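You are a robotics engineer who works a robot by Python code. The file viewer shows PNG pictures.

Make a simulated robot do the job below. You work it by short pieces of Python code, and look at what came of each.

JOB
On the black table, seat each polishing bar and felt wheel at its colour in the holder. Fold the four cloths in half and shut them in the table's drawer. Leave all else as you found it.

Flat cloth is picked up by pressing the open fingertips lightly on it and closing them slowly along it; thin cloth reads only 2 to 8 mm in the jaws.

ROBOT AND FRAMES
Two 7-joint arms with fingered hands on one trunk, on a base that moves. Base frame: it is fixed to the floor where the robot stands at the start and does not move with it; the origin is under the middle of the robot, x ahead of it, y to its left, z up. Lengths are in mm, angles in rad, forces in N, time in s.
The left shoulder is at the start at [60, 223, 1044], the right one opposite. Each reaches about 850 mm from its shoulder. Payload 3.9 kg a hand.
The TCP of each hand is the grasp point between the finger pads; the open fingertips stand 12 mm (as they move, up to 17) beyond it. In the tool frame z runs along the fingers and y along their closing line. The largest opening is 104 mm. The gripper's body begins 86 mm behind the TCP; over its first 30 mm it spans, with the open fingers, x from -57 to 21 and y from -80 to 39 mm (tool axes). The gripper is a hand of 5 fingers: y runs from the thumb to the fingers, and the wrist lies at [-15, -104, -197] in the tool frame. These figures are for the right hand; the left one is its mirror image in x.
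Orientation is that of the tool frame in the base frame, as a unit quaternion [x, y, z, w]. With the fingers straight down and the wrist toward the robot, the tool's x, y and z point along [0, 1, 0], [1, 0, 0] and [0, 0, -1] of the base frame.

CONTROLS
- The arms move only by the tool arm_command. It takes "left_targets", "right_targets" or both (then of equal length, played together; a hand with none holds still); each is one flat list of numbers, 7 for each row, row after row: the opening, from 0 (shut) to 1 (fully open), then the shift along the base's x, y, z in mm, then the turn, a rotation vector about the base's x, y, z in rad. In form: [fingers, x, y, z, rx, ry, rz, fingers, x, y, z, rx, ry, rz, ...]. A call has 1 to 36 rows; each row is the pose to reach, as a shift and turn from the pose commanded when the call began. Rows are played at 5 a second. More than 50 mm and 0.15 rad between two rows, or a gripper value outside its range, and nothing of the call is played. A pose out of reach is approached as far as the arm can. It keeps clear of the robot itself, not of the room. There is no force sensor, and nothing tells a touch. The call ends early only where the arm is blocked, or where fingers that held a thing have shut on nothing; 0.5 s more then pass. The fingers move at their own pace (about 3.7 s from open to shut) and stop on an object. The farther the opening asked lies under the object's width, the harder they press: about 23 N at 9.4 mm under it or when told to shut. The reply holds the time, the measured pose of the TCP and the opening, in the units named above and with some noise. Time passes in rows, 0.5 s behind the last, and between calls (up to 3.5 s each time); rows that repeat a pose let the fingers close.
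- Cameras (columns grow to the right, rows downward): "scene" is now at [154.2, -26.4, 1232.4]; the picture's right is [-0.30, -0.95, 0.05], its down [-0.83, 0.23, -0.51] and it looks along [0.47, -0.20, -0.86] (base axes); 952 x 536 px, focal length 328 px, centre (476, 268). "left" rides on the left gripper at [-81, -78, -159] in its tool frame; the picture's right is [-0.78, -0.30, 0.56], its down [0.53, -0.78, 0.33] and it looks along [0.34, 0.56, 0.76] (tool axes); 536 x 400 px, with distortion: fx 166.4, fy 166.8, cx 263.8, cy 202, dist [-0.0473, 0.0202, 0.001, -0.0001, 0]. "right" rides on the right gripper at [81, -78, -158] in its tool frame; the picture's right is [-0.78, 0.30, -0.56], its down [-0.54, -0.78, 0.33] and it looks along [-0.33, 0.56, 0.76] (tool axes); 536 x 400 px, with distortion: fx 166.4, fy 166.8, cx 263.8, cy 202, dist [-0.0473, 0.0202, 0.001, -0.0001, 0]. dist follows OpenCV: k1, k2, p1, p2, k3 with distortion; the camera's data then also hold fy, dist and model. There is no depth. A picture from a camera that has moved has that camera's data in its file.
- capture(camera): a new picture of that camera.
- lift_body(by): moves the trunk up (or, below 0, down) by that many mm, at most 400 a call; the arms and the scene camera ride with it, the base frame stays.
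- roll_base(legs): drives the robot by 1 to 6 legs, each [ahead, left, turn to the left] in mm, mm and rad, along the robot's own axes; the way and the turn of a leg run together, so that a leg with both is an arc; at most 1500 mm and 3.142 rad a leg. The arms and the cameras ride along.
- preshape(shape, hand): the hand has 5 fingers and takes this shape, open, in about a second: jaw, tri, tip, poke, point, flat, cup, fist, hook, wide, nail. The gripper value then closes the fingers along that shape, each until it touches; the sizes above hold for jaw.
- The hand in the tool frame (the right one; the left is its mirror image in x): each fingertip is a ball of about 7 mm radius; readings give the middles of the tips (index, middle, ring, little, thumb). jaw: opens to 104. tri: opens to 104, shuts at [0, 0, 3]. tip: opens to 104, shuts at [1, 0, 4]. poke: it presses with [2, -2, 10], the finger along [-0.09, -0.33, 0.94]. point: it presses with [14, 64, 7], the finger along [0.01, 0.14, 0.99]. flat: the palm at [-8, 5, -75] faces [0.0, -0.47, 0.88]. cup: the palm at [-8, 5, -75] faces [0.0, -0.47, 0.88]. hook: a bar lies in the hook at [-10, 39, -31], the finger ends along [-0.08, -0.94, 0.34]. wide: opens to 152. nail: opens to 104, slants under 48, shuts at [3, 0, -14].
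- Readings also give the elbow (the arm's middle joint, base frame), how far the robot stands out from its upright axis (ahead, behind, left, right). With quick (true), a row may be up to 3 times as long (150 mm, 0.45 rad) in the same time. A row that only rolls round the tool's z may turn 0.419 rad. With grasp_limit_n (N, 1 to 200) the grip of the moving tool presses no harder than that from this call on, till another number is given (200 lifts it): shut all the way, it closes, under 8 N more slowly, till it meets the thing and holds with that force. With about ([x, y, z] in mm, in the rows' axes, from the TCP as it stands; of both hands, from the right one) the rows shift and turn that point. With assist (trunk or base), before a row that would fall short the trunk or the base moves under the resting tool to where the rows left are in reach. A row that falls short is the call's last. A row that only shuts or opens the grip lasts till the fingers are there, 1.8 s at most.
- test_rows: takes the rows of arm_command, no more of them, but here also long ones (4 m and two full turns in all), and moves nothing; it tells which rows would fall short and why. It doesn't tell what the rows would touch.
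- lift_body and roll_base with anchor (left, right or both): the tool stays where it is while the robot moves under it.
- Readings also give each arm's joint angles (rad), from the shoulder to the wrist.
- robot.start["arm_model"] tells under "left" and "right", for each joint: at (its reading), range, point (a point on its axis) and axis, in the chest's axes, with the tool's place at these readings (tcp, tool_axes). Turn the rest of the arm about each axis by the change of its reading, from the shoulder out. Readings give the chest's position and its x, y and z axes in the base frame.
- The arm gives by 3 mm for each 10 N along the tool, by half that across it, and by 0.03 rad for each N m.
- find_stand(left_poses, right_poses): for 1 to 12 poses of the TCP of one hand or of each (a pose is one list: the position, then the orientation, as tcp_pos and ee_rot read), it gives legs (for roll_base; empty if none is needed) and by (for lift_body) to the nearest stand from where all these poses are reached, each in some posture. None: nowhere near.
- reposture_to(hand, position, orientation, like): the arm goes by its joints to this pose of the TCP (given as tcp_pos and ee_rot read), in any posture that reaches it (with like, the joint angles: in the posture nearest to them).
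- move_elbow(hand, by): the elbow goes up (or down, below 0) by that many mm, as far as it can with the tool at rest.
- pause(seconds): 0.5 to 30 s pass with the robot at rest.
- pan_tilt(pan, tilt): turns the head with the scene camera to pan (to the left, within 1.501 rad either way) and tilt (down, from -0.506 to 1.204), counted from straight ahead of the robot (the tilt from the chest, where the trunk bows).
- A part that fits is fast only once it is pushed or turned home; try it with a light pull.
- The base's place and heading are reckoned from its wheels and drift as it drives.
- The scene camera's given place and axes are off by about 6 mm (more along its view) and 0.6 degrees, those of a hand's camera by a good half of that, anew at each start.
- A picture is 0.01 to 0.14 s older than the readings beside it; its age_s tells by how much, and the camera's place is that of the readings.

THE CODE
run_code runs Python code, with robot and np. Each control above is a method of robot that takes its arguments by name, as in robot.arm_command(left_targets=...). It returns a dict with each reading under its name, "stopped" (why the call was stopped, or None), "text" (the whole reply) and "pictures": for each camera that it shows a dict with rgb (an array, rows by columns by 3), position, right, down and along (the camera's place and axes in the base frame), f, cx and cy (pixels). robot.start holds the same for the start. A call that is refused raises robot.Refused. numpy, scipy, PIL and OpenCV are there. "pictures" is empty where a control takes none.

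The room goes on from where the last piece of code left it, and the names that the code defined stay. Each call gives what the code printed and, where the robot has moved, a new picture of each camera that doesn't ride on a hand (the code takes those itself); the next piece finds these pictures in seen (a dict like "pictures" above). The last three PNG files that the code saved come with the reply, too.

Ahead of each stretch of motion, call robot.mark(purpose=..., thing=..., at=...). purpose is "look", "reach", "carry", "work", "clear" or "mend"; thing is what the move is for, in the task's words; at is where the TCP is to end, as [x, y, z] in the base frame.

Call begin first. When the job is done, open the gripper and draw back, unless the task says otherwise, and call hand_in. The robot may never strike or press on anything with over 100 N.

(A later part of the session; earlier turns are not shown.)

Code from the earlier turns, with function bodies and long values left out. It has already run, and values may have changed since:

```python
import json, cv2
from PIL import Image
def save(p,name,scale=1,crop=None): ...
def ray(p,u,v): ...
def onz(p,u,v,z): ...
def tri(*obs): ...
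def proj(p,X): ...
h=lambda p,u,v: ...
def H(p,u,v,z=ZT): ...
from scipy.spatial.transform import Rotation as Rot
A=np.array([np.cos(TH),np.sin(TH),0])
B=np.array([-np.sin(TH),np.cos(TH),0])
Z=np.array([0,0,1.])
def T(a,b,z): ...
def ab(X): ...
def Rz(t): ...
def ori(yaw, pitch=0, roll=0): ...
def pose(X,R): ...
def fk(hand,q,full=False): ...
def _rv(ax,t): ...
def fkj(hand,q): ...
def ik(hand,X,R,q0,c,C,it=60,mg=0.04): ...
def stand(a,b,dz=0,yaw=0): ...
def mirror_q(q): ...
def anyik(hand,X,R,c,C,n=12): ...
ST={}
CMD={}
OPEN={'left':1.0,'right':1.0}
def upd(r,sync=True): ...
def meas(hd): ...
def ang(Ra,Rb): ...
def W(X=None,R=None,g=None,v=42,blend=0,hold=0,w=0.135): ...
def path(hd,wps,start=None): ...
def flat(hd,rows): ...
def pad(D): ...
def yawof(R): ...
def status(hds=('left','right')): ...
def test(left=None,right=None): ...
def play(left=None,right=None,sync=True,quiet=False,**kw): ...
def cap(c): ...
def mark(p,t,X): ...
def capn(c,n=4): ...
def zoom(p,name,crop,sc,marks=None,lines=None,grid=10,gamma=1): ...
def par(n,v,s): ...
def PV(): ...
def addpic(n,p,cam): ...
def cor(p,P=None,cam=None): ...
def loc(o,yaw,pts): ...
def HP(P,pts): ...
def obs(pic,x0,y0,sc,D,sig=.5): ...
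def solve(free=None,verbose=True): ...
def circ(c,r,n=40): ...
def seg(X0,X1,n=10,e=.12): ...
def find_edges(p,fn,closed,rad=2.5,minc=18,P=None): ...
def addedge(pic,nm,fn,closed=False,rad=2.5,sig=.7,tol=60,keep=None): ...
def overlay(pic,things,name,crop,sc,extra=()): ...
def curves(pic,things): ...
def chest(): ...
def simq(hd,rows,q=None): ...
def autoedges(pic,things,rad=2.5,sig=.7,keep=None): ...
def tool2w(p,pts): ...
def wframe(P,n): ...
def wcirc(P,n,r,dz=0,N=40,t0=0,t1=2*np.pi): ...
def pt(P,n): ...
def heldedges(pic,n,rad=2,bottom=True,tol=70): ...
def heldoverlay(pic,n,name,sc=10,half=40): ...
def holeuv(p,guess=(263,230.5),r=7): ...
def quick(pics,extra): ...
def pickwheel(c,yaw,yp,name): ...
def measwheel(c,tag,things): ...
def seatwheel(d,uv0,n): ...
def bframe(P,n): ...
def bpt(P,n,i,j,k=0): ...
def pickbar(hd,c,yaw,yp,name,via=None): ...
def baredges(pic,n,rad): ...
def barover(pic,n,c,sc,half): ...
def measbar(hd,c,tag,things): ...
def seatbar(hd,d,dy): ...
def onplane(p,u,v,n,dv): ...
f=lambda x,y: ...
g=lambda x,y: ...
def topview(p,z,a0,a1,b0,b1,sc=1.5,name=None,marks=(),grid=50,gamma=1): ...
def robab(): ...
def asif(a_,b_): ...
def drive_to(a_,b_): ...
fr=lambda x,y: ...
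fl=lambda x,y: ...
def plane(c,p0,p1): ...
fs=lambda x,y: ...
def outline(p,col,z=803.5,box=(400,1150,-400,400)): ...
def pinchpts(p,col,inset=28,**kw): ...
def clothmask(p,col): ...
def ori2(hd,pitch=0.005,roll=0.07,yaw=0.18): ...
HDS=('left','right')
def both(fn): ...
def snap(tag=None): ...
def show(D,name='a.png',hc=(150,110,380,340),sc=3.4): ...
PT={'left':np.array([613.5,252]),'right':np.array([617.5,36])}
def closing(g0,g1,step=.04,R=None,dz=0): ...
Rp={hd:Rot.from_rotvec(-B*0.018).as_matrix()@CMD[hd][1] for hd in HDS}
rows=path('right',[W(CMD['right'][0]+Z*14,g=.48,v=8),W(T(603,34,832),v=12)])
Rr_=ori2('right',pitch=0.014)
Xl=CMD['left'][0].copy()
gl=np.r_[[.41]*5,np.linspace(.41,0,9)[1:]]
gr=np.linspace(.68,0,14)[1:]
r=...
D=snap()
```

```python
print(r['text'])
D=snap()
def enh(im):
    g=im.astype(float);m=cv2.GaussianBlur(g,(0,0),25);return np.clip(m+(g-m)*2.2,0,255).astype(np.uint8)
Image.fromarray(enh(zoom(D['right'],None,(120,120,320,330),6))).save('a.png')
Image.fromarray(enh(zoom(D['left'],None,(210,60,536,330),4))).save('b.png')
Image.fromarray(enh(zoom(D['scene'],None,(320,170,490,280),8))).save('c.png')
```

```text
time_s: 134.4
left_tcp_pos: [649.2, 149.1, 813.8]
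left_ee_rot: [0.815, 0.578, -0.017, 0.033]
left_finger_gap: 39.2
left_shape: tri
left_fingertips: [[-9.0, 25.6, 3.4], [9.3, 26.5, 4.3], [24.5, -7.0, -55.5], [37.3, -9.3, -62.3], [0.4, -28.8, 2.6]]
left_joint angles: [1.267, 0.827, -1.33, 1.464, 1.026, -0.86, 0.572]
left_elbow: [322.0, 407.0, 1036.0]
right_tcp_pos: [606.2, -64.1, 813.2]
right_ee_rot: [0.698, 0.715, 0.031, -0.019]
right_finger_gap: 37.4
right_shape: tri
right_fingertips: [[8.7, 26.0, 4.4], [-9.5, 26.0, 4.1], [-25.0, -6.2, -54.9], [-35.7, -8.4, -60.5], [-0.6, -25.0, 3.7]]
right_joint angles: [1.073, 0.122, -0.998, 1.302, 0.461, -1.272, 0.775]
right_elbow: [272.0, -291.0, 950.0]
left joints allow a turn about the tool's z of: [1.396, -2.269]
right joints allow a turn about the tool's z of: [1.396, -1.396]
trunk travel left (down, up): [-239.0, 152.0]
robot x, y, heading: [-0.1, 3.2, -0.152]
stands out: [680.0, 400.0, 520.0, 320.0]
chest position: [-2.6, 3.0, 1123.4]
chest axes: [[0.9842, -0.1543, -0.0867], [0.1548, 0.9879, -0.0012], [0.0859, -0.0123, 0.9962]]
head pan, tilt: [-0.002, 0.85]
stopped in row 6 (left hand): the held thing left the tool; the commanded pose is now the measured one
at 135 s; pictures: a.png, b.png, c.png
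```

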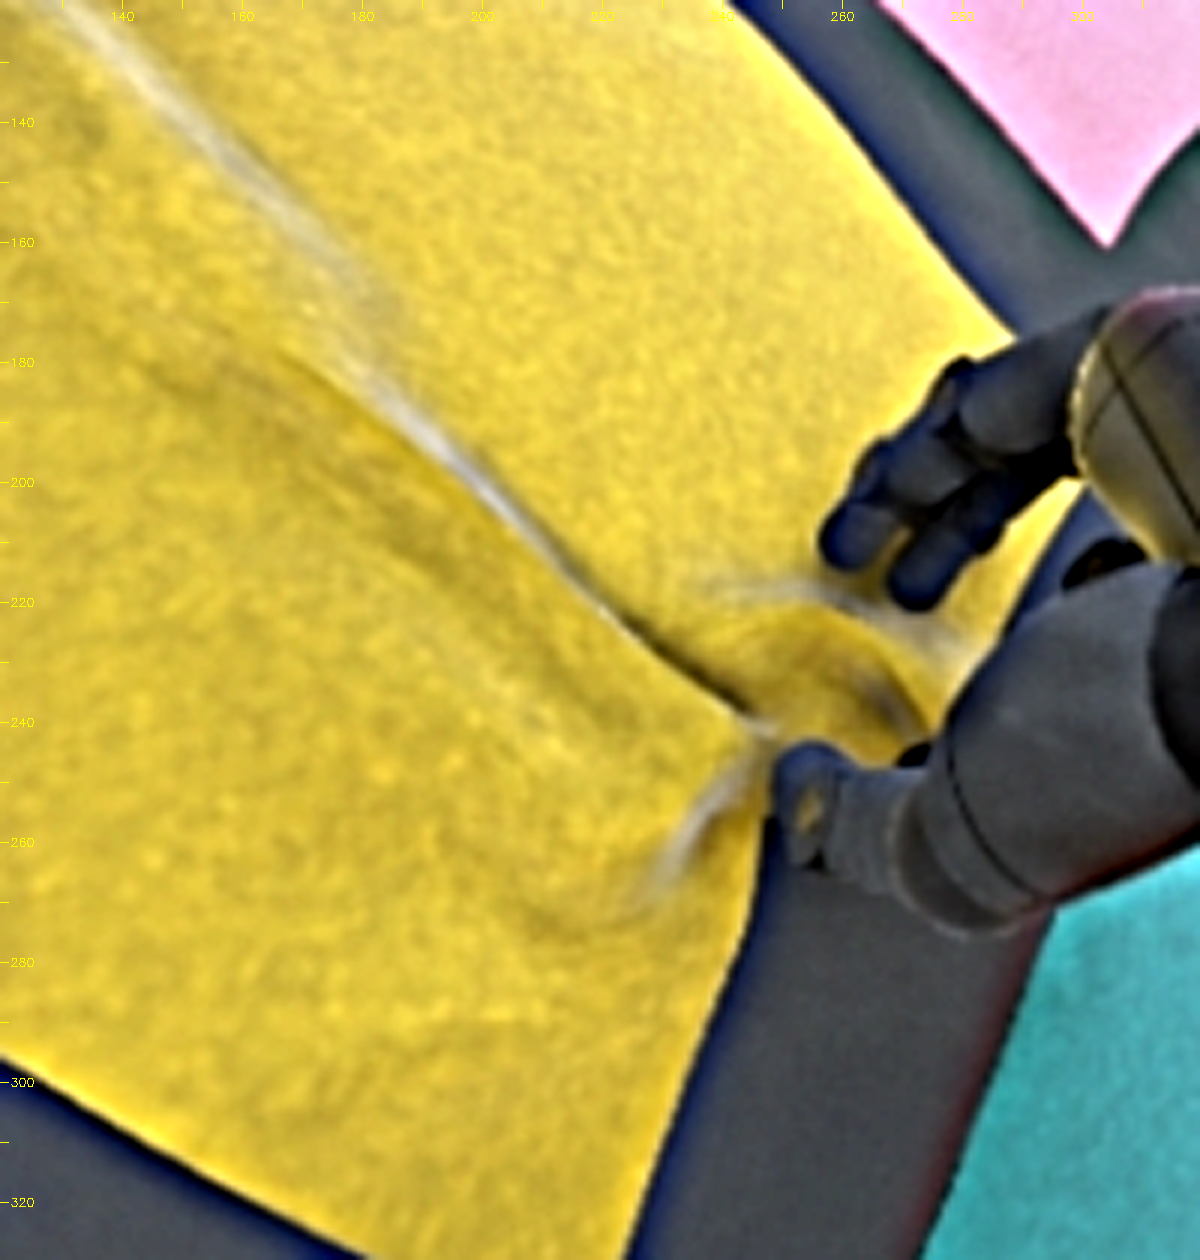

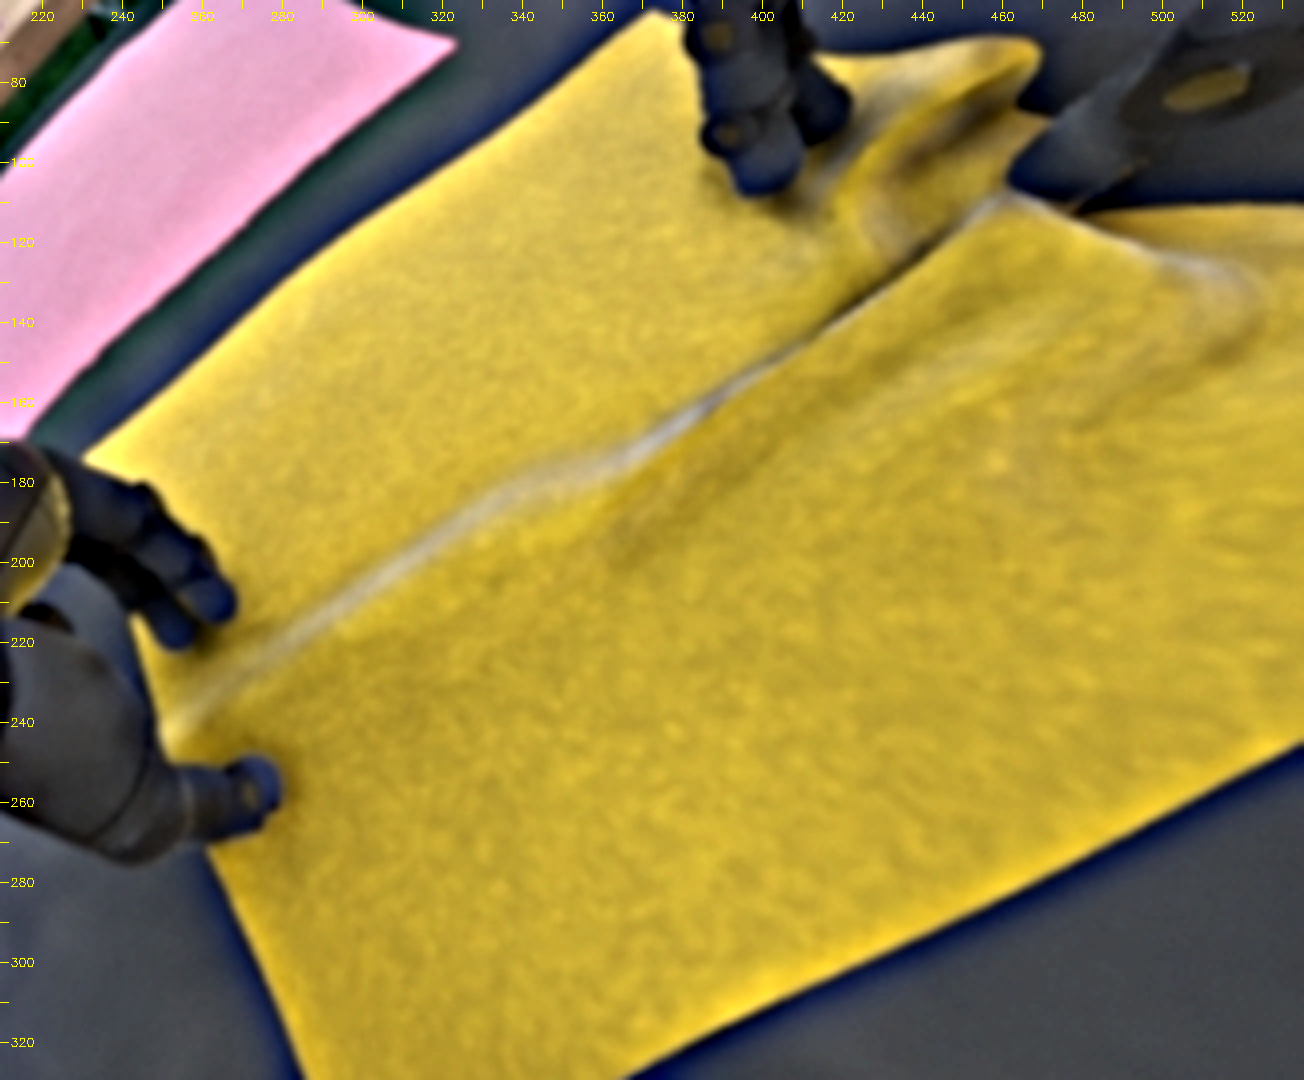

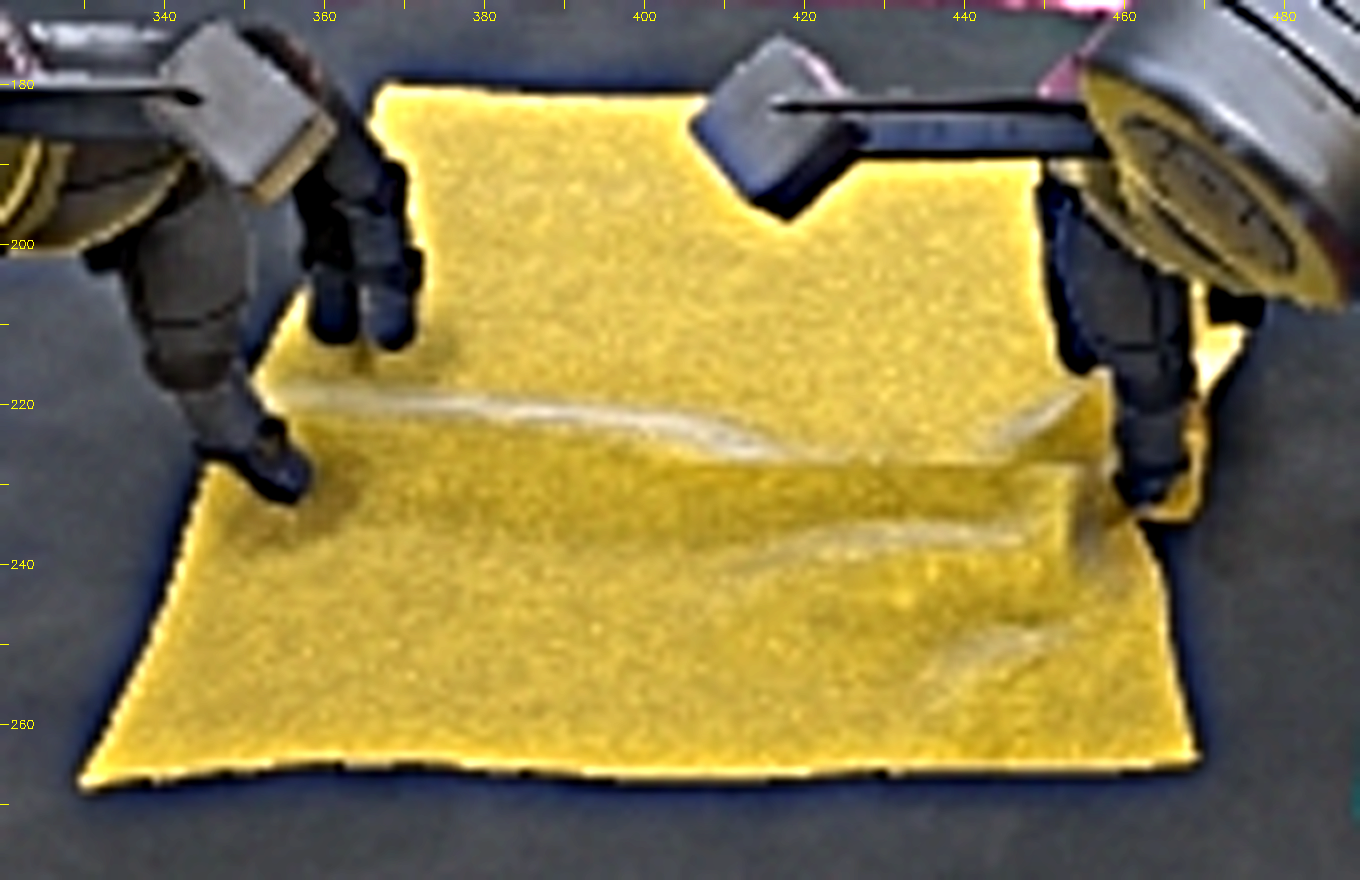

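```python
Xl=T(616.5,250.5,812.3);Xr=T(608.5,33.5,811.5)
rows={'left':[(Xl,CMD['left'][1],0)]*3,'right':[(Xr,CMD['right'][1],0)]*3}
rows={k:[(v[0][0],v[0][1],.37)]+v for k,v in rows.items()}
r=play(**rows,sync=False)
def look(n=('a.png','b.png')):
    for hd in HDS:print(hd,np.array(ST[hd+'_fingertips'])[[0,1,4]].tolist(),ST[hd+'_finger_gap'])
    D=snap();show(D,n[0])
    Image.fromarray(np.hstack([topview(D[c],802.5,430,800,-30,330,1.5,marks=[ab(meas(hd)[0]) for hd in HDS])[0] for c in('left','scene','right')])).save(n[1]);return D
D=look()
```

```text
left: abz [615.8 250.9 813.7] yaw -0.176 zaxis [ 0.026 -0.072 -0.997] gap 0.4 q [1.265, 0.831, -1.328, 1.468, 1.023, -0.859, 0.576] elbow [ 252.   453.8 1036. ] t 138.2
   meas-cmd [-0.7  0.4  1.4] 0.0045
right: abz [609.9  34.  815. ] yaw 0.183 zaxis [ 0.013  0.074 -0.997] gap 0.0 q [1.073, 0.12, -0.998, 1.3, 0.454, -1.267, 0.778] elbow [ 314.7 -243.1  950. ] t 138.2
   meas-cmd [1.4 0.5 3.5] 0.0085
left [[-5.1, -5.0, 1.3], [10.0, 0.1, 4.2], [0.1, -12.6, 1.7]] 0.4
right [[8.7, 3.1, 3.4], [-7.8, 4.0, 4.9], [-0.8, -10.3, 3.0]] 0.0
at 138 s; pictures: scene, a.png, b.png
```

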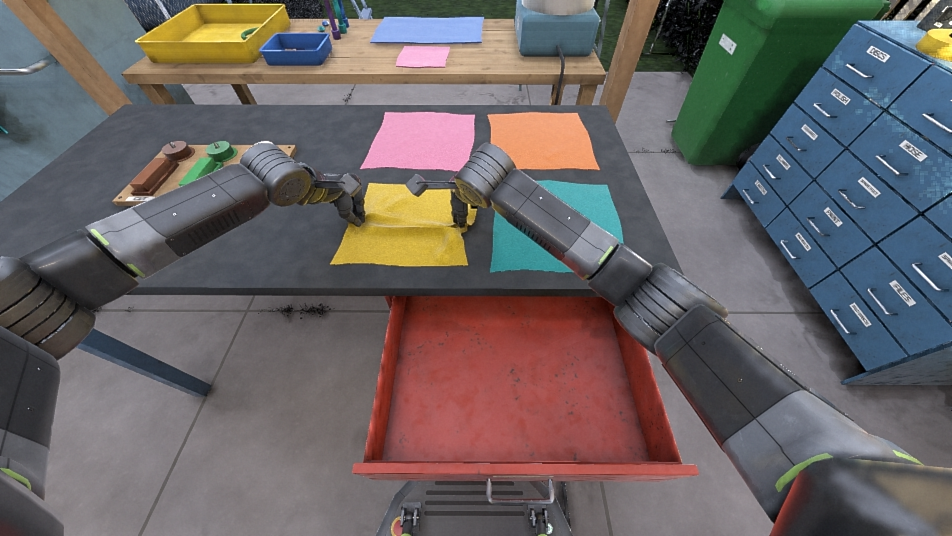

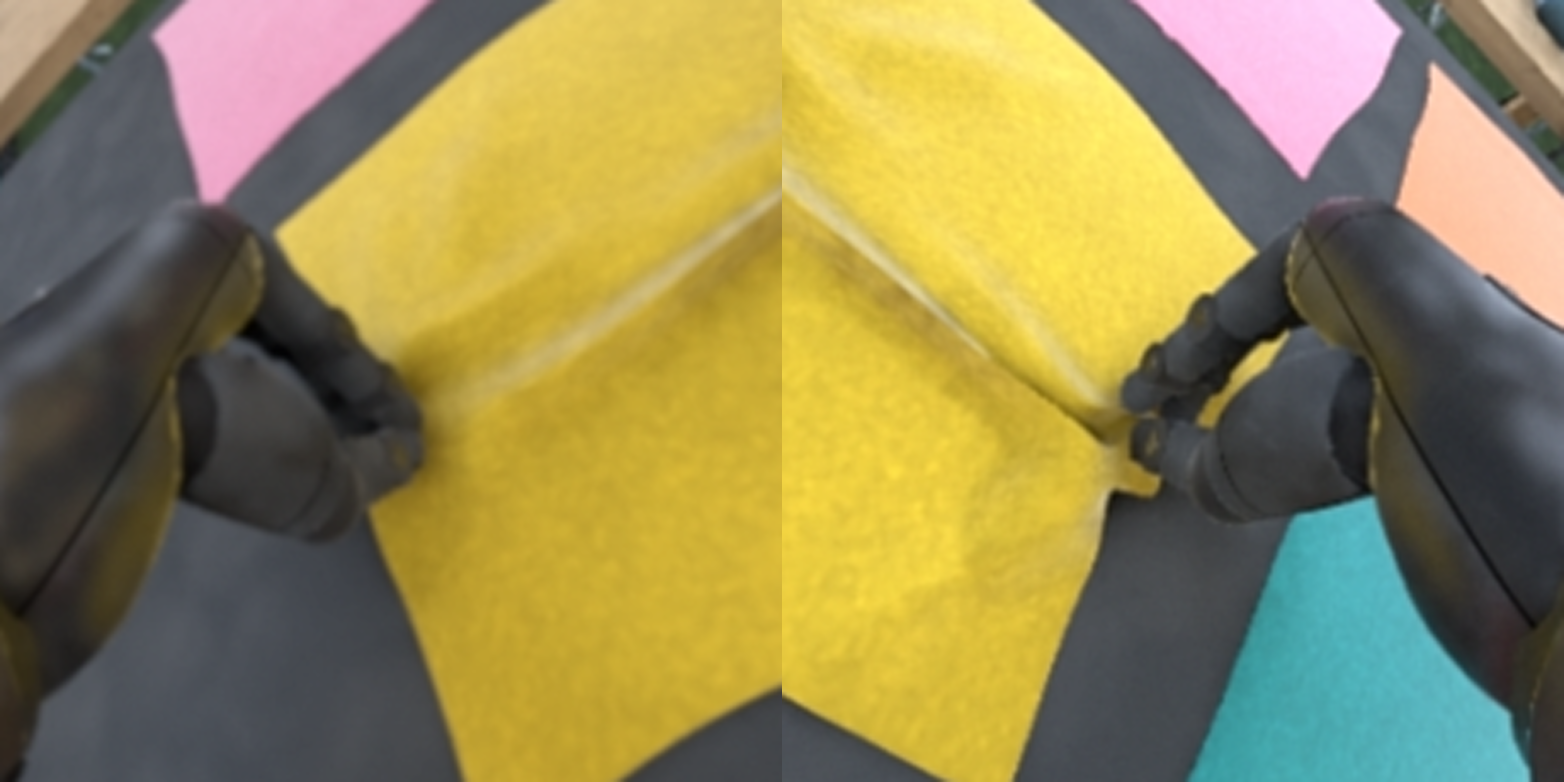

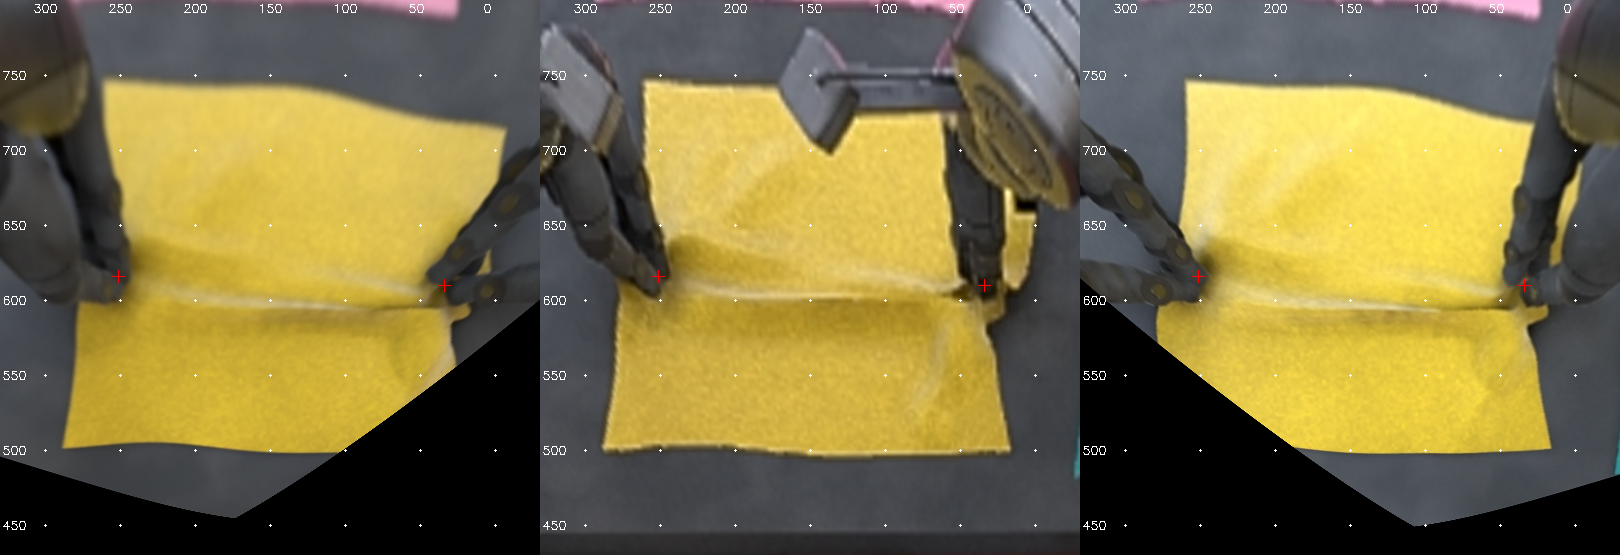

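```python
r=play(**both(lambda hd,s:[W(CMD[hd][0]+Z*27,v=7)]),sync=False)
D=look()
```

```text
left: abz [615.1 250.9 838.8] yaw -0.176 zaxis [ 0.022 -0.071 -0.997] gap 0.0 q [1.3, 0.845, -1.309, 1.501, 1.049, -0.915, 0.571] elbow [ 251.4  457.8 1045. ] t 139.5
   meas-cmd [-1.4  0.4 -0.5] 0.0
right: abz [608.7  33.4 839.3] yaw 0.183 zaxis [ 0.007  0.073 -0.997] gap 0.0 q [1.105, 0.122, -0.977, 1.333, 0.478, -1.326, 0.771] elbow [ 319.9 -244.2  959. ] t 139.5
   meas-cmd [ 0.2 -0.1  0.8] 0.0028
left [[-4.7, -3.8, 1.4], [9.9, -0.9, 4.6], [0.1, -12.6, 1.7]] 0.0
right [[7.8, -1.4, 3.5], [-8.0, 4.2, 4.7], [-0.1, -6.2, 1.5]] 0.0
at 140 s; pictures: scene, a.png, b.png
```

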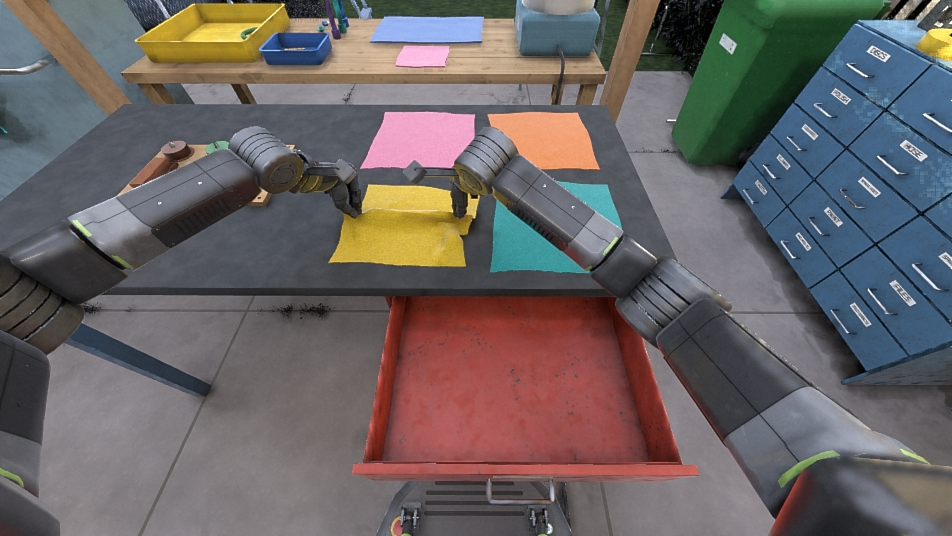

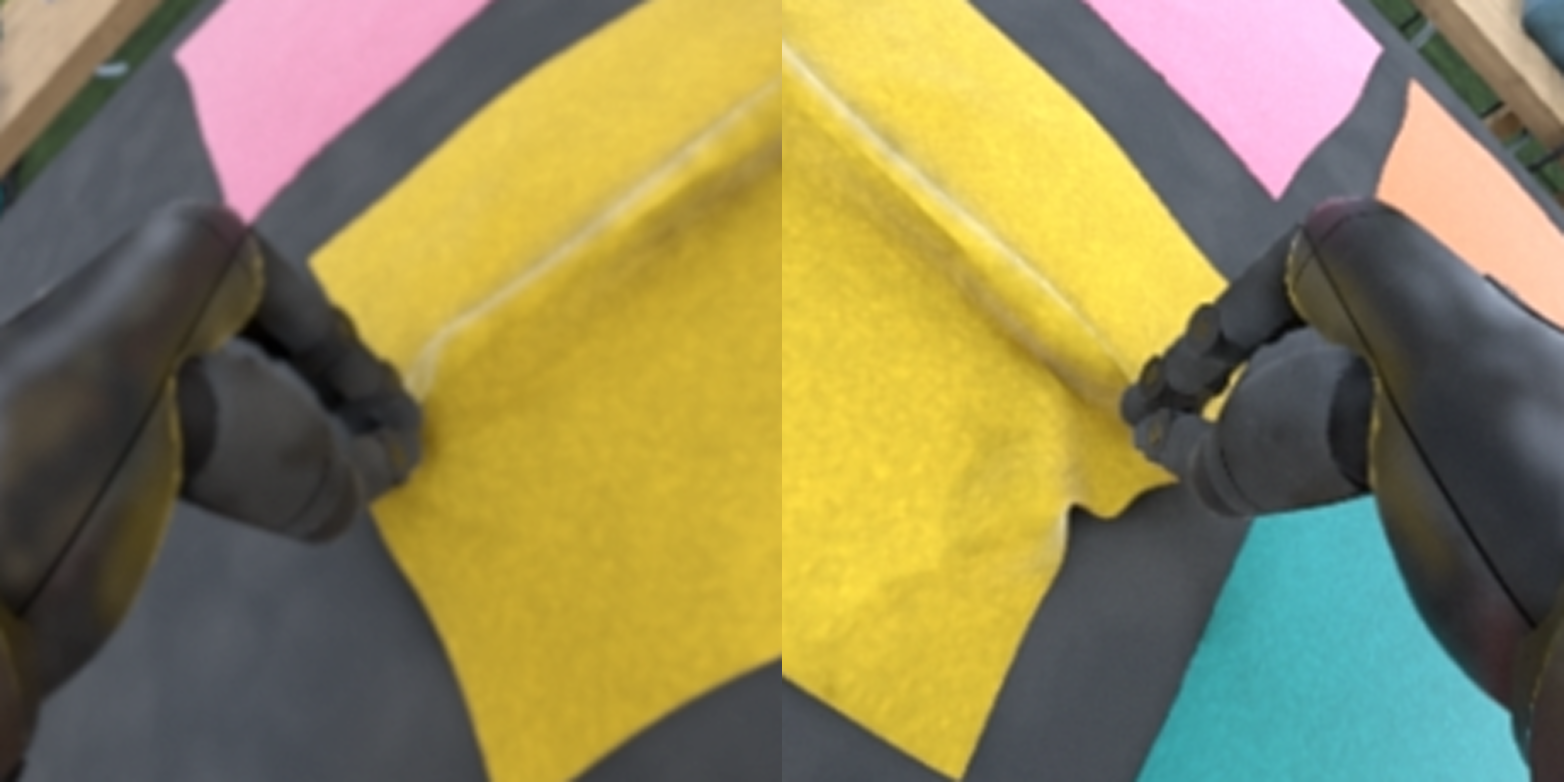

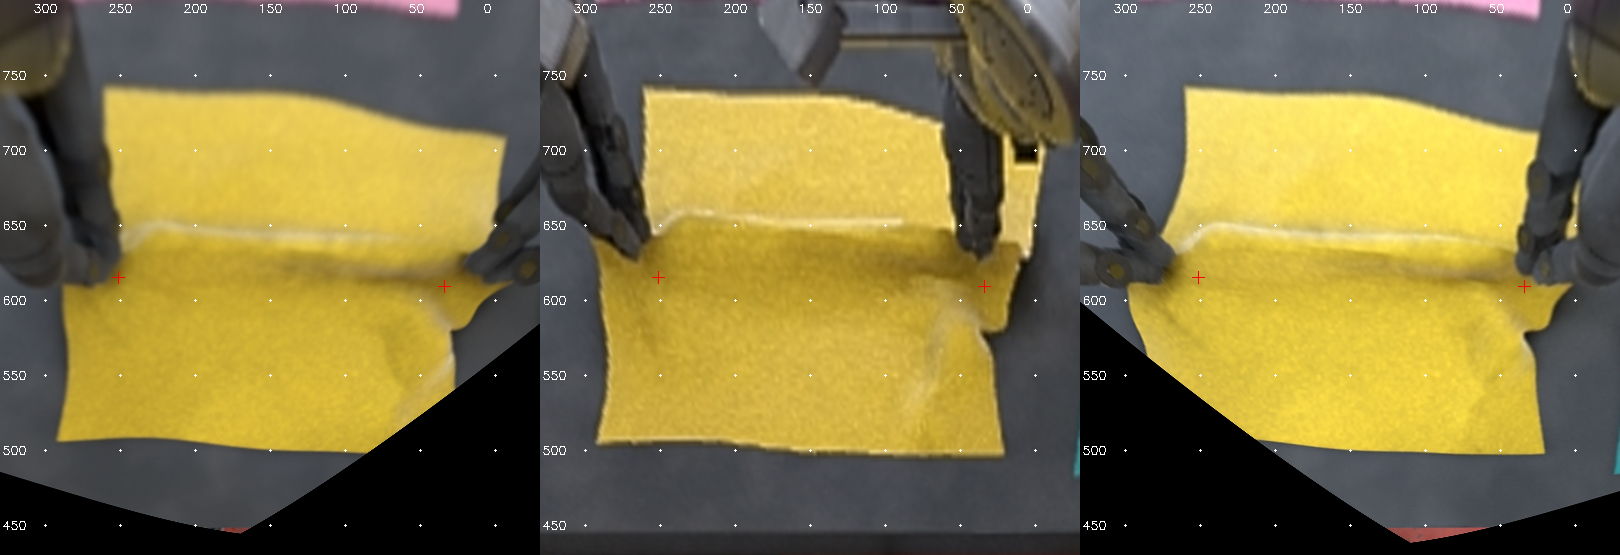

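```python
mark("work","yellow cloth",T(600,33,975))
r=play(**both(lambda hd,s:[W(T(600,142+s*110,975),v=20)]),sync=False)
D=snap();show(D,hc=(0,0,536,400),sc=1.6)
zoom(D['scene'],'b.png',(290,110,520,290),6);
```

```text
left: abz [598.4 252.8 974.6] yaw -0.176 zaxis [ 0.025 -0.071 -0.997] gap 0.0 q [1.522, 0.895, -1.232, 1.607, 1.208, -1.182, 0.552] elbow [ 250.6  468.8 1099. ] t 141.5
   meas-cmd [-1.6  0.8 -0.4] 0.0028
right: abz [599.7  32.6 975.5] yaw 0.183 zaxis [ 0.007  0.073 -0.997] gap 0.0 q [1.314, 0.098, -0.88, 1.407, 0.607, -1.59, 0.754] elbow [ 348.2 -237.6 1024. ] t 141.5
   meas-cmd [-0.3  0.6  0.5] 0.0028
at 143 s; pictures: scene, a.png, b.png
```

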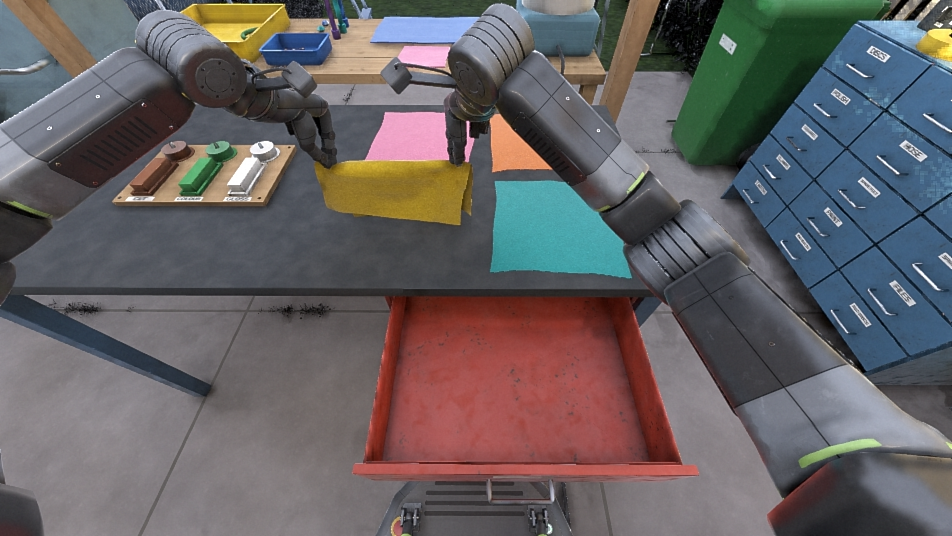

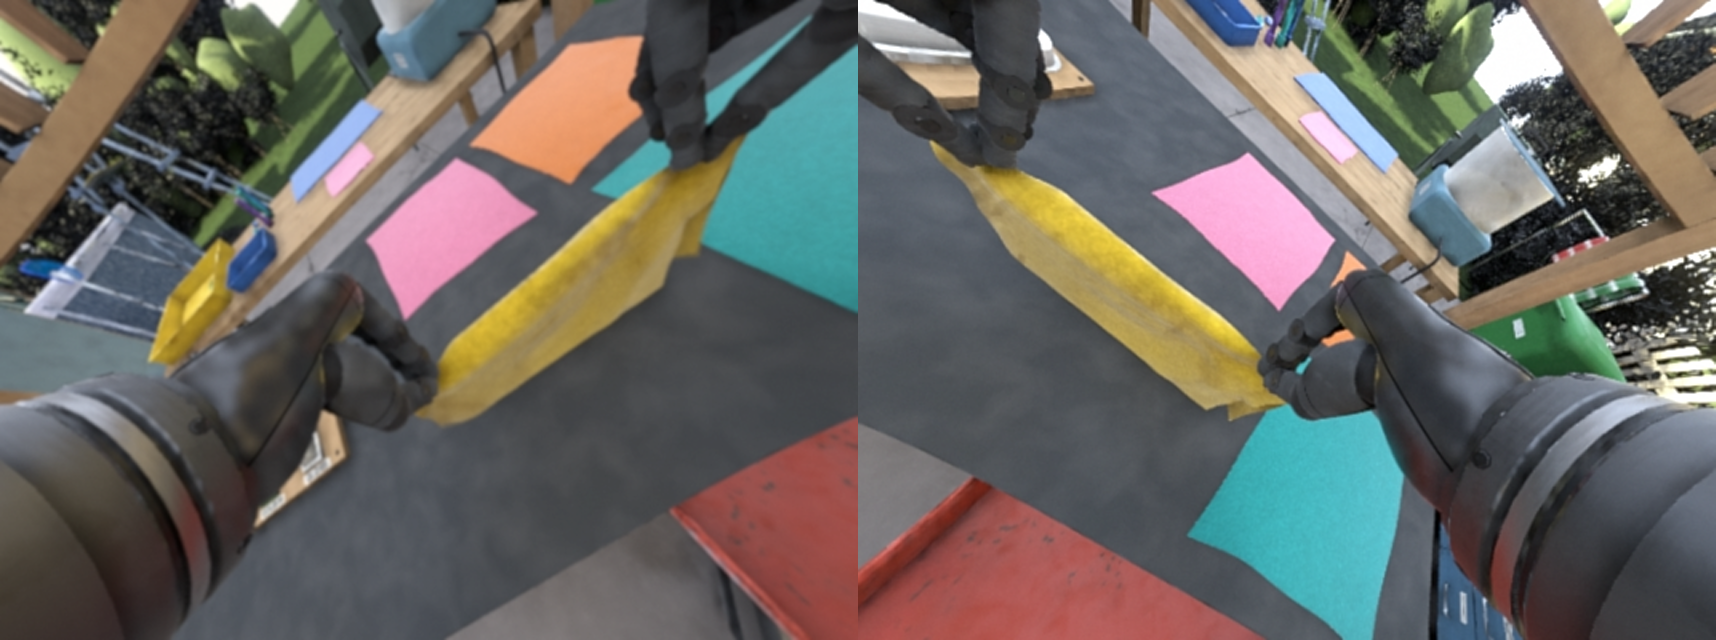

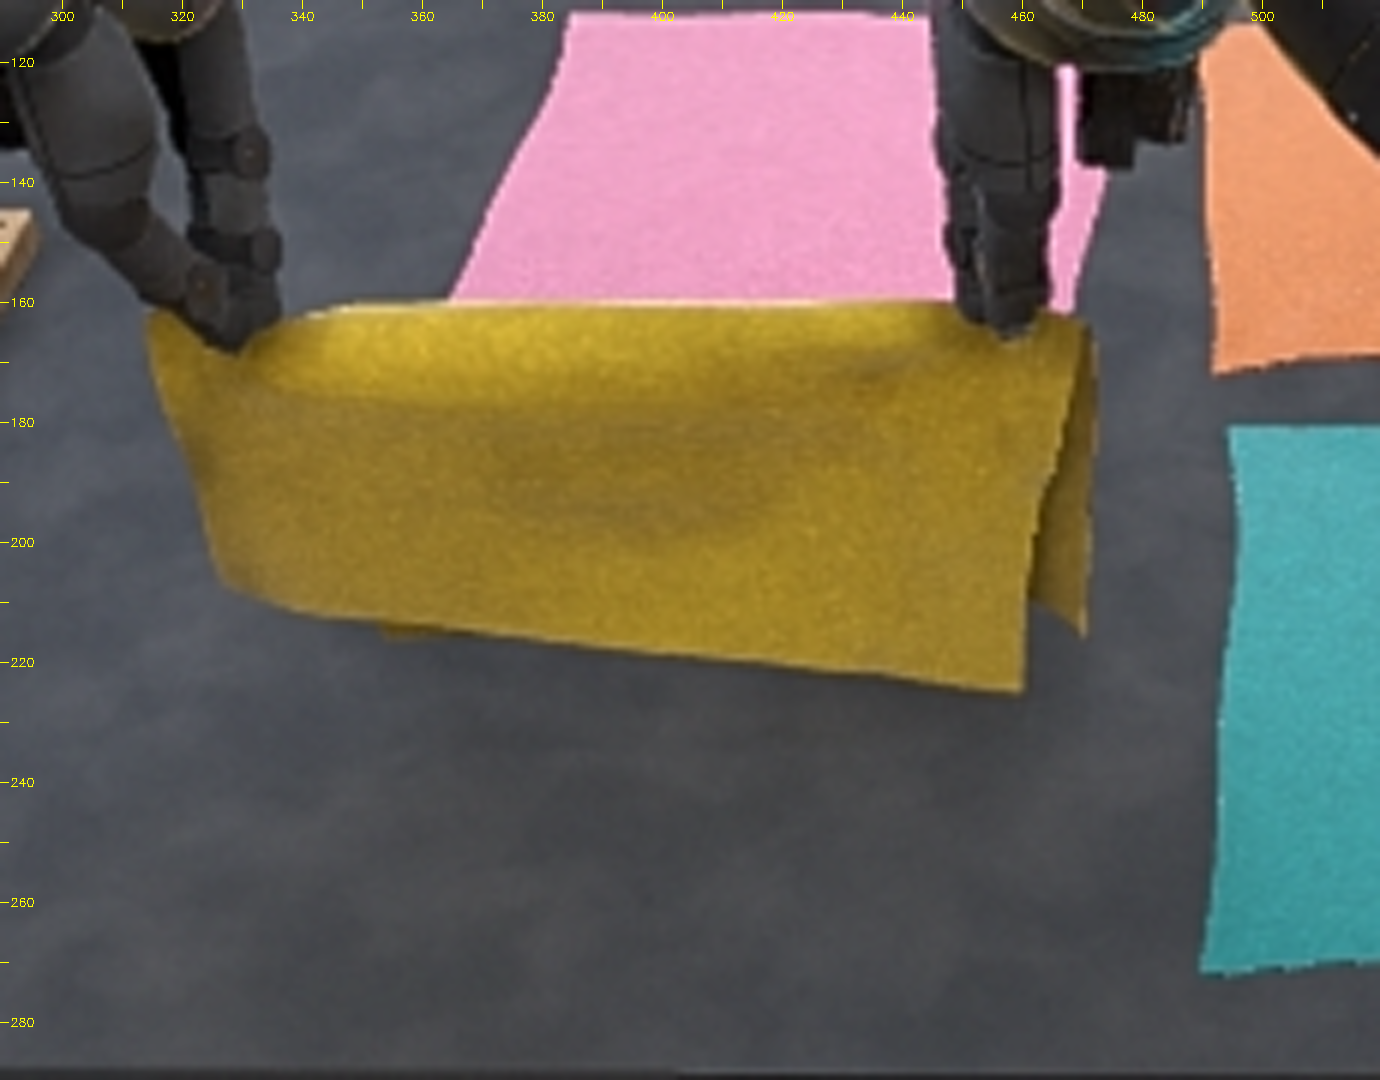

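```python
cs=cor(D['scene']);fs=lambda x,y:(cs,290+(x+.5)/6-.5,110+(y+.5)/6-.5)
for nm,xy in dict(NL=(220,580),NL2=(295,612),NR=(1024,692),FR=(1086,637),FL=(385,638),topL=(145,315),topR=(1082,318)).items():print(nm,[ab(onplane(*fs(*xy),A,a_)) for a_ in(590,605)])
zoom(D['left'],'a.png',(230,60,500,300),5,gamma=.8);zoom(D['right'],'b.png',(30,60,310,300),5,gamma=.8);
```

```text
NL [array([590. , 293.7, 871.8]), array([605. , 303. , 857.8])]
NL2 [array([590. , 274. , 857.6]), array([605. , 282.7, 843.2])]
NR [array([590. ,  33.5, 821. ]), array([605. ,  34.7, 805.3])]
FR [array([590. ,  11.7, 847.5]), array([605. ,  12.1, 832.7])]
FL [array([590. , 247.6, 845.8]), array([605. , 255.5, 831. ])]
topL [array([590. , 277.7, 973.2]), array([605. , 286.5, 962.4])]
topR [array([590. ,  11.1, 973.2]), array([605. ,  11.5, 962.3])]
at 143 s; pictures: a.png, b.png
```

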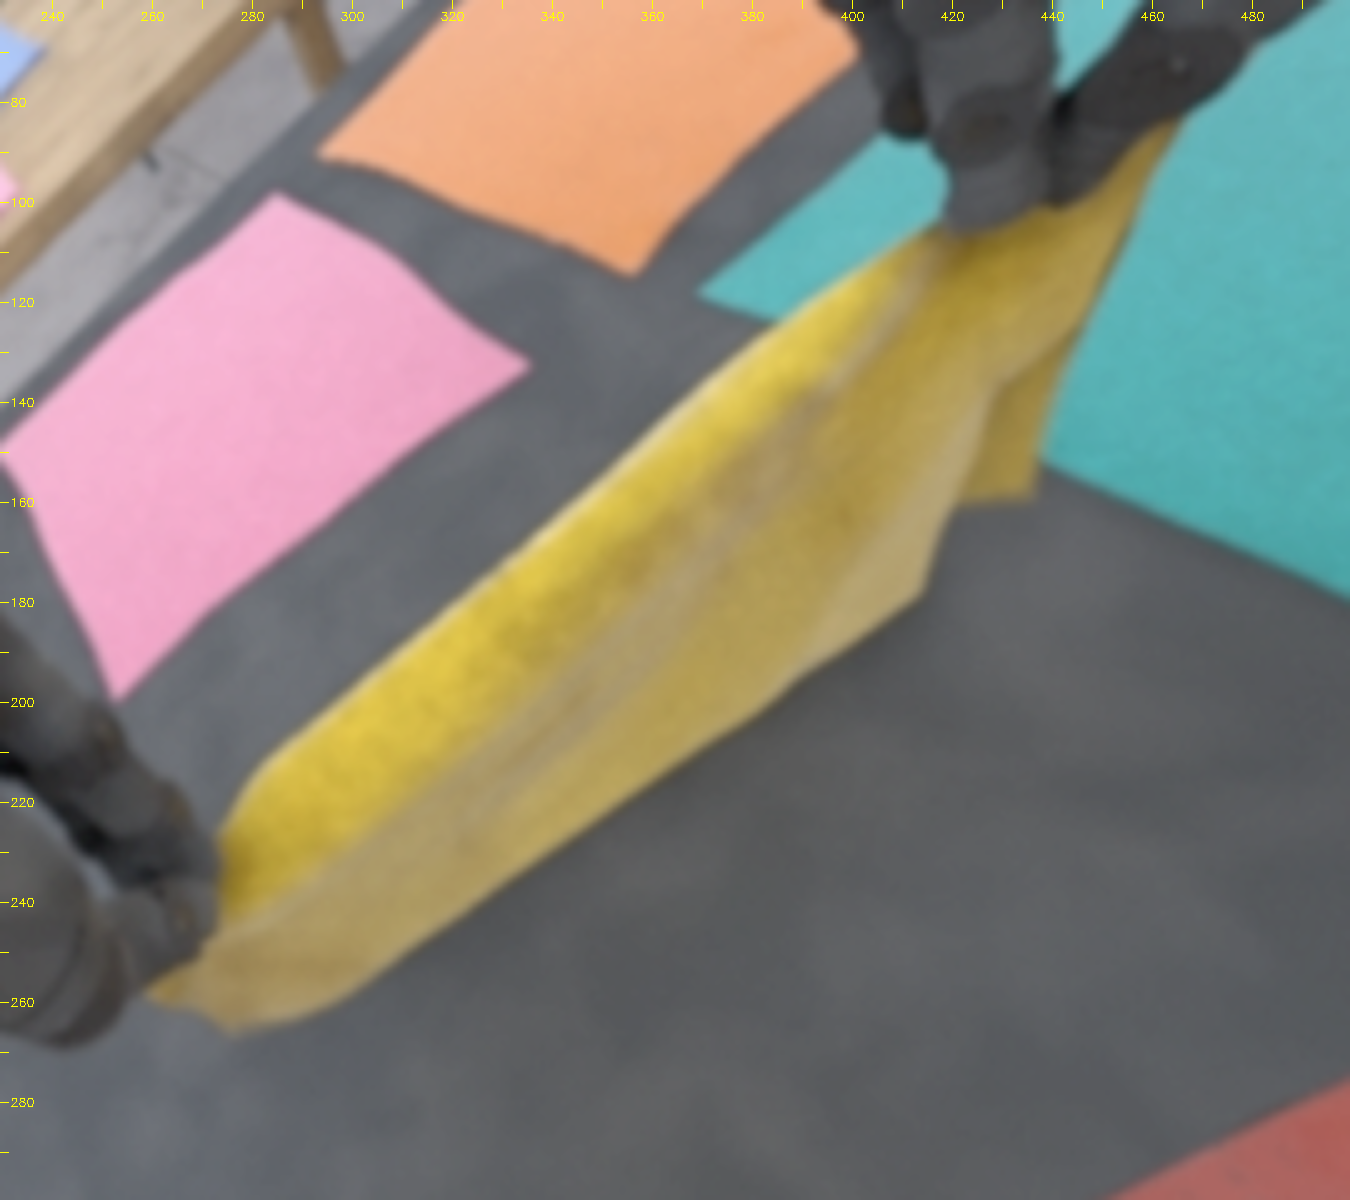

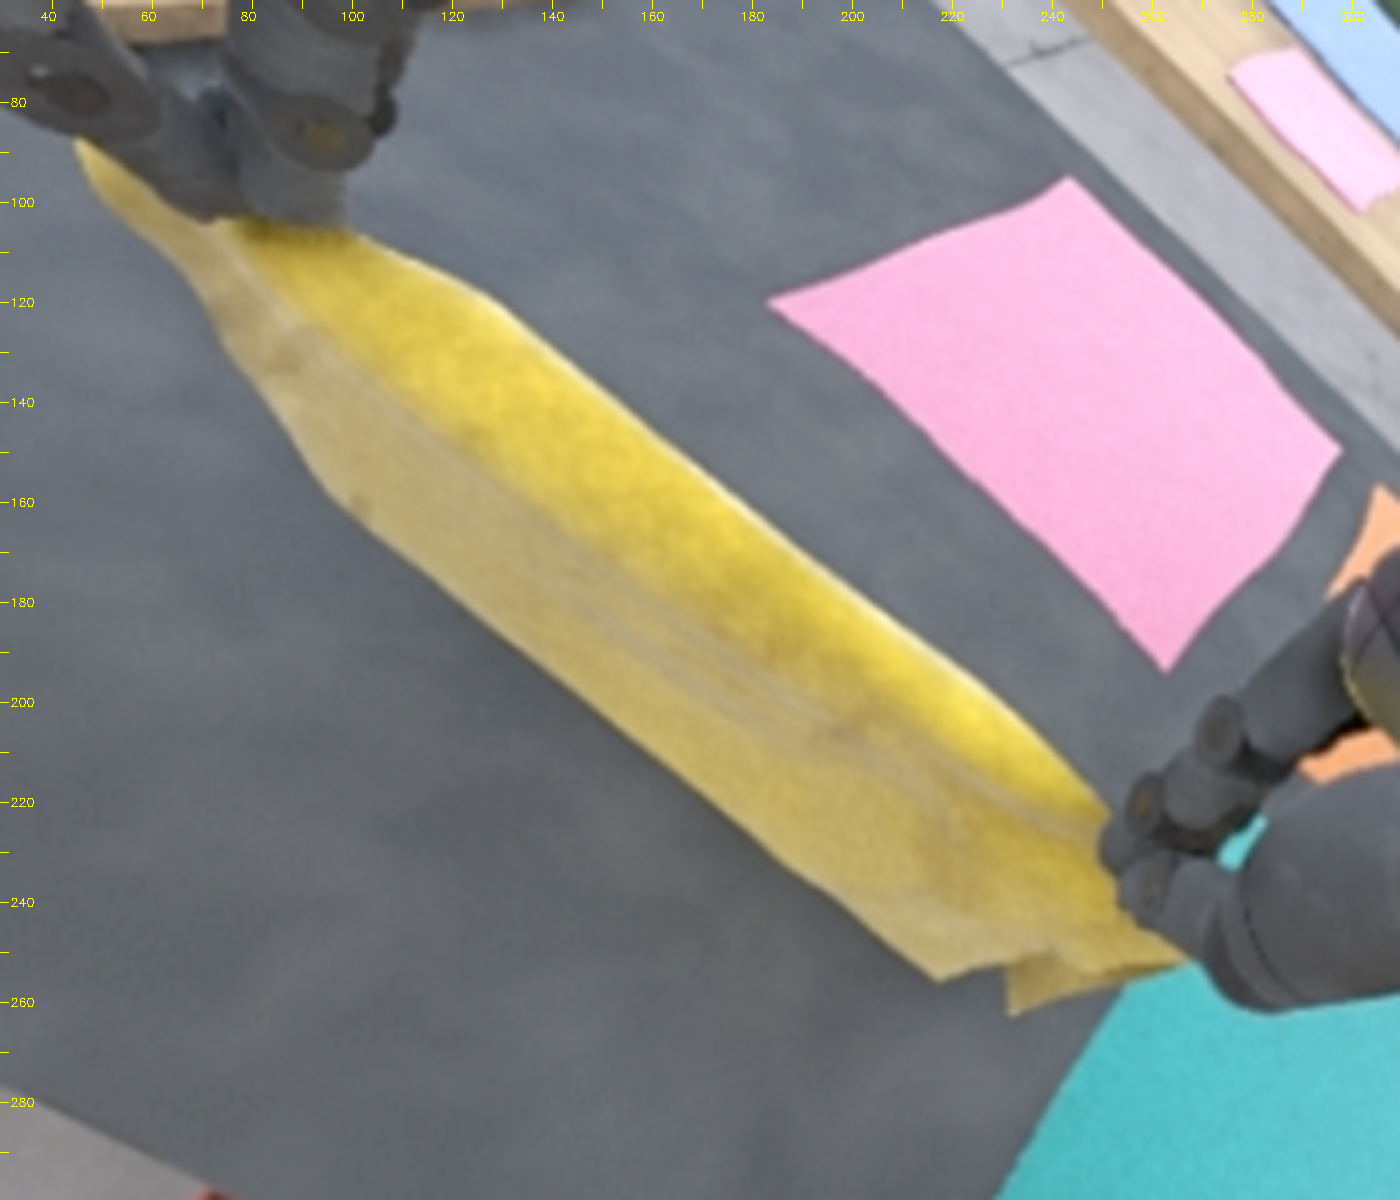

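```python
cl_=cor(D['left']);cr_=cor(D['right'])
fl=lambda x,y:(cl_,230+(x+.5)/5-.5,60+(y+.5)/5-.5);fr=lambda x,y:(cr_,30+(x+.5)/5-.5,60+(y+.5)/5-.5)
for nm,a_,b_,c_ in[('NR',(1024,692),(922,594),(938,981)),('FR',(1086,637),(1033,498),(1012,1016)),('NL',(220,580),(232,1036),(222,345)),('NL2',(295,612),(345,998),(335,500)),('topL',(145,315),(145,993),(76,140))]:
    X,e=tri(fs(*a_),fl(*b_),fr(*c_));print(nm,ab(X),e)
for hd in HDS:
    X,R=meas(hd);print(hd,[ab(X+R@np.array(t)) for t in np.array(ST[hd+'_fingertips'])[[0,1,4]]])
```

```text
NR [588.7  33.8 822.1] [0.4, 0.9, 0.9]
FR [584.1  11.4 853.7] [0.3, 1.9, 2.1]
NL [594.6 298.8 872.2] [4.8, 1.8, 6.4]
NL2 [584.1 264.1 863.3] [6.0, 3.7, 2.7]
topL [579.1 270.  974.4] [6.1, 3.2, 7.0]
left [array([593.9, 248.7, 973.4]), array([599.4, 262.3, 969.3]), array([586.2, 255.8, 972.8])]
right [array([597. ,  40.2, 972.5]), array([605.4,  25.9, 970.3]), array([593.7,  31.5, 973.9])]
at 143 s; pictures: none, as the robot has not moved
```

```python
mark("mend","yellow cloth",T(660,32,818))
rows=both(lambda hd,s:[W(T(505,142+s*110,968),v=22,blend=15),W(T(540,142+s*110,925),v=16,blend=20),W(T(645,142+s*110,830),v=18,blend=10),W(T(662,142+s*110,820),v=10)])
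if 'every row' in test(**rows):
    r=play(**rows,sync=False)
    D=snap();show(D,'c.png',hc=(0,0,536,400),sc=1.6)
    rows=both(lambda hd,s:[W(g=.3),W(CMD[hd][0]+Z*25+A*8,v=9,g=.4),W(T(620,142+s*112,880),v=20)])
    r=play(**rows)
    D=look()
```

```text
18 rows: every row is in reach
left fingertips at the last pose, as now bent (base frame): [[687.0, 140.0, 818.0], [695.0, 153.0, 815.0], [695.0, 174.0, 882.0], [698.0, 186.0, 887.0], [681.0, 148.0, 818.0]]
right fingertips at the last pose, as now bent (base frame): [[657.0, -65.0, 817.0], [663.0, -81.0, 815.0], [654.0, -103.0, 884.0], [652.0, -116.0, 888.0], [653.0, -73.0, 818.0]]
left: abz [660.4 252.  818.9] yaw -0.176 zaxis [ 0.022 -0.071 -0.997] gap 0.0 q [1.302, 0.71, -1.307, 1.237, 1.114, -0.85, 0.421] elbow [ 279.   424.8 1036. ] t 147.4
   meas-cmd [-1.6  0.  -1.1] 0.0
right: abz [662.2  32.4 820.3] yaw 0.183 zaxis [ 0.006  0.071 -0.997] gap 0.0 q [1.215, 0.058, -1.068, 1.004, 0.593, -1.115, 0.7] elbow [ 336.5 -221.3  991. ] t 147.4
   meas-cmd [0.2 0.4 0.3] 0.002
left: abz [618.4 255.  879. ] yaw -0.176 zaxis [ 0.025 -0.071 -0.997] gap 40.0 q [1.382, 0.859, -1.304, 1.513, 1.114, -0.981, 0.545] elbow [ 254.   460.3 1063. ] t 150.4
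   meas-cmd [-1.6  1.  -1. ] 0.0028
right: abz [620.5  30.4 879.8] yaw 0.183 zaxis [ 0.007  0.073 -0.997] gap 38.9 q [1.251, 0.154, -1.066, 1.312, 0.62, -1.333, 0.813] elbow [ 339.6 -253.2 1000. ] t 150.4
   meas-cmd [ 0.5  0.4 -0.2] 0.0028
left [[-7.6, 27.5, 4.0], [8.8, 26.8, 3.7], [-0.3, -28.9, 2.8]] 40.0
right [[8.5, 27.3, 4.4], [-9.2, 27.6, 4.2], [-0.1, -29.3, 2.6]] 38.9
at 150 s; pictures: scene, c.png, a.png, b.png
```

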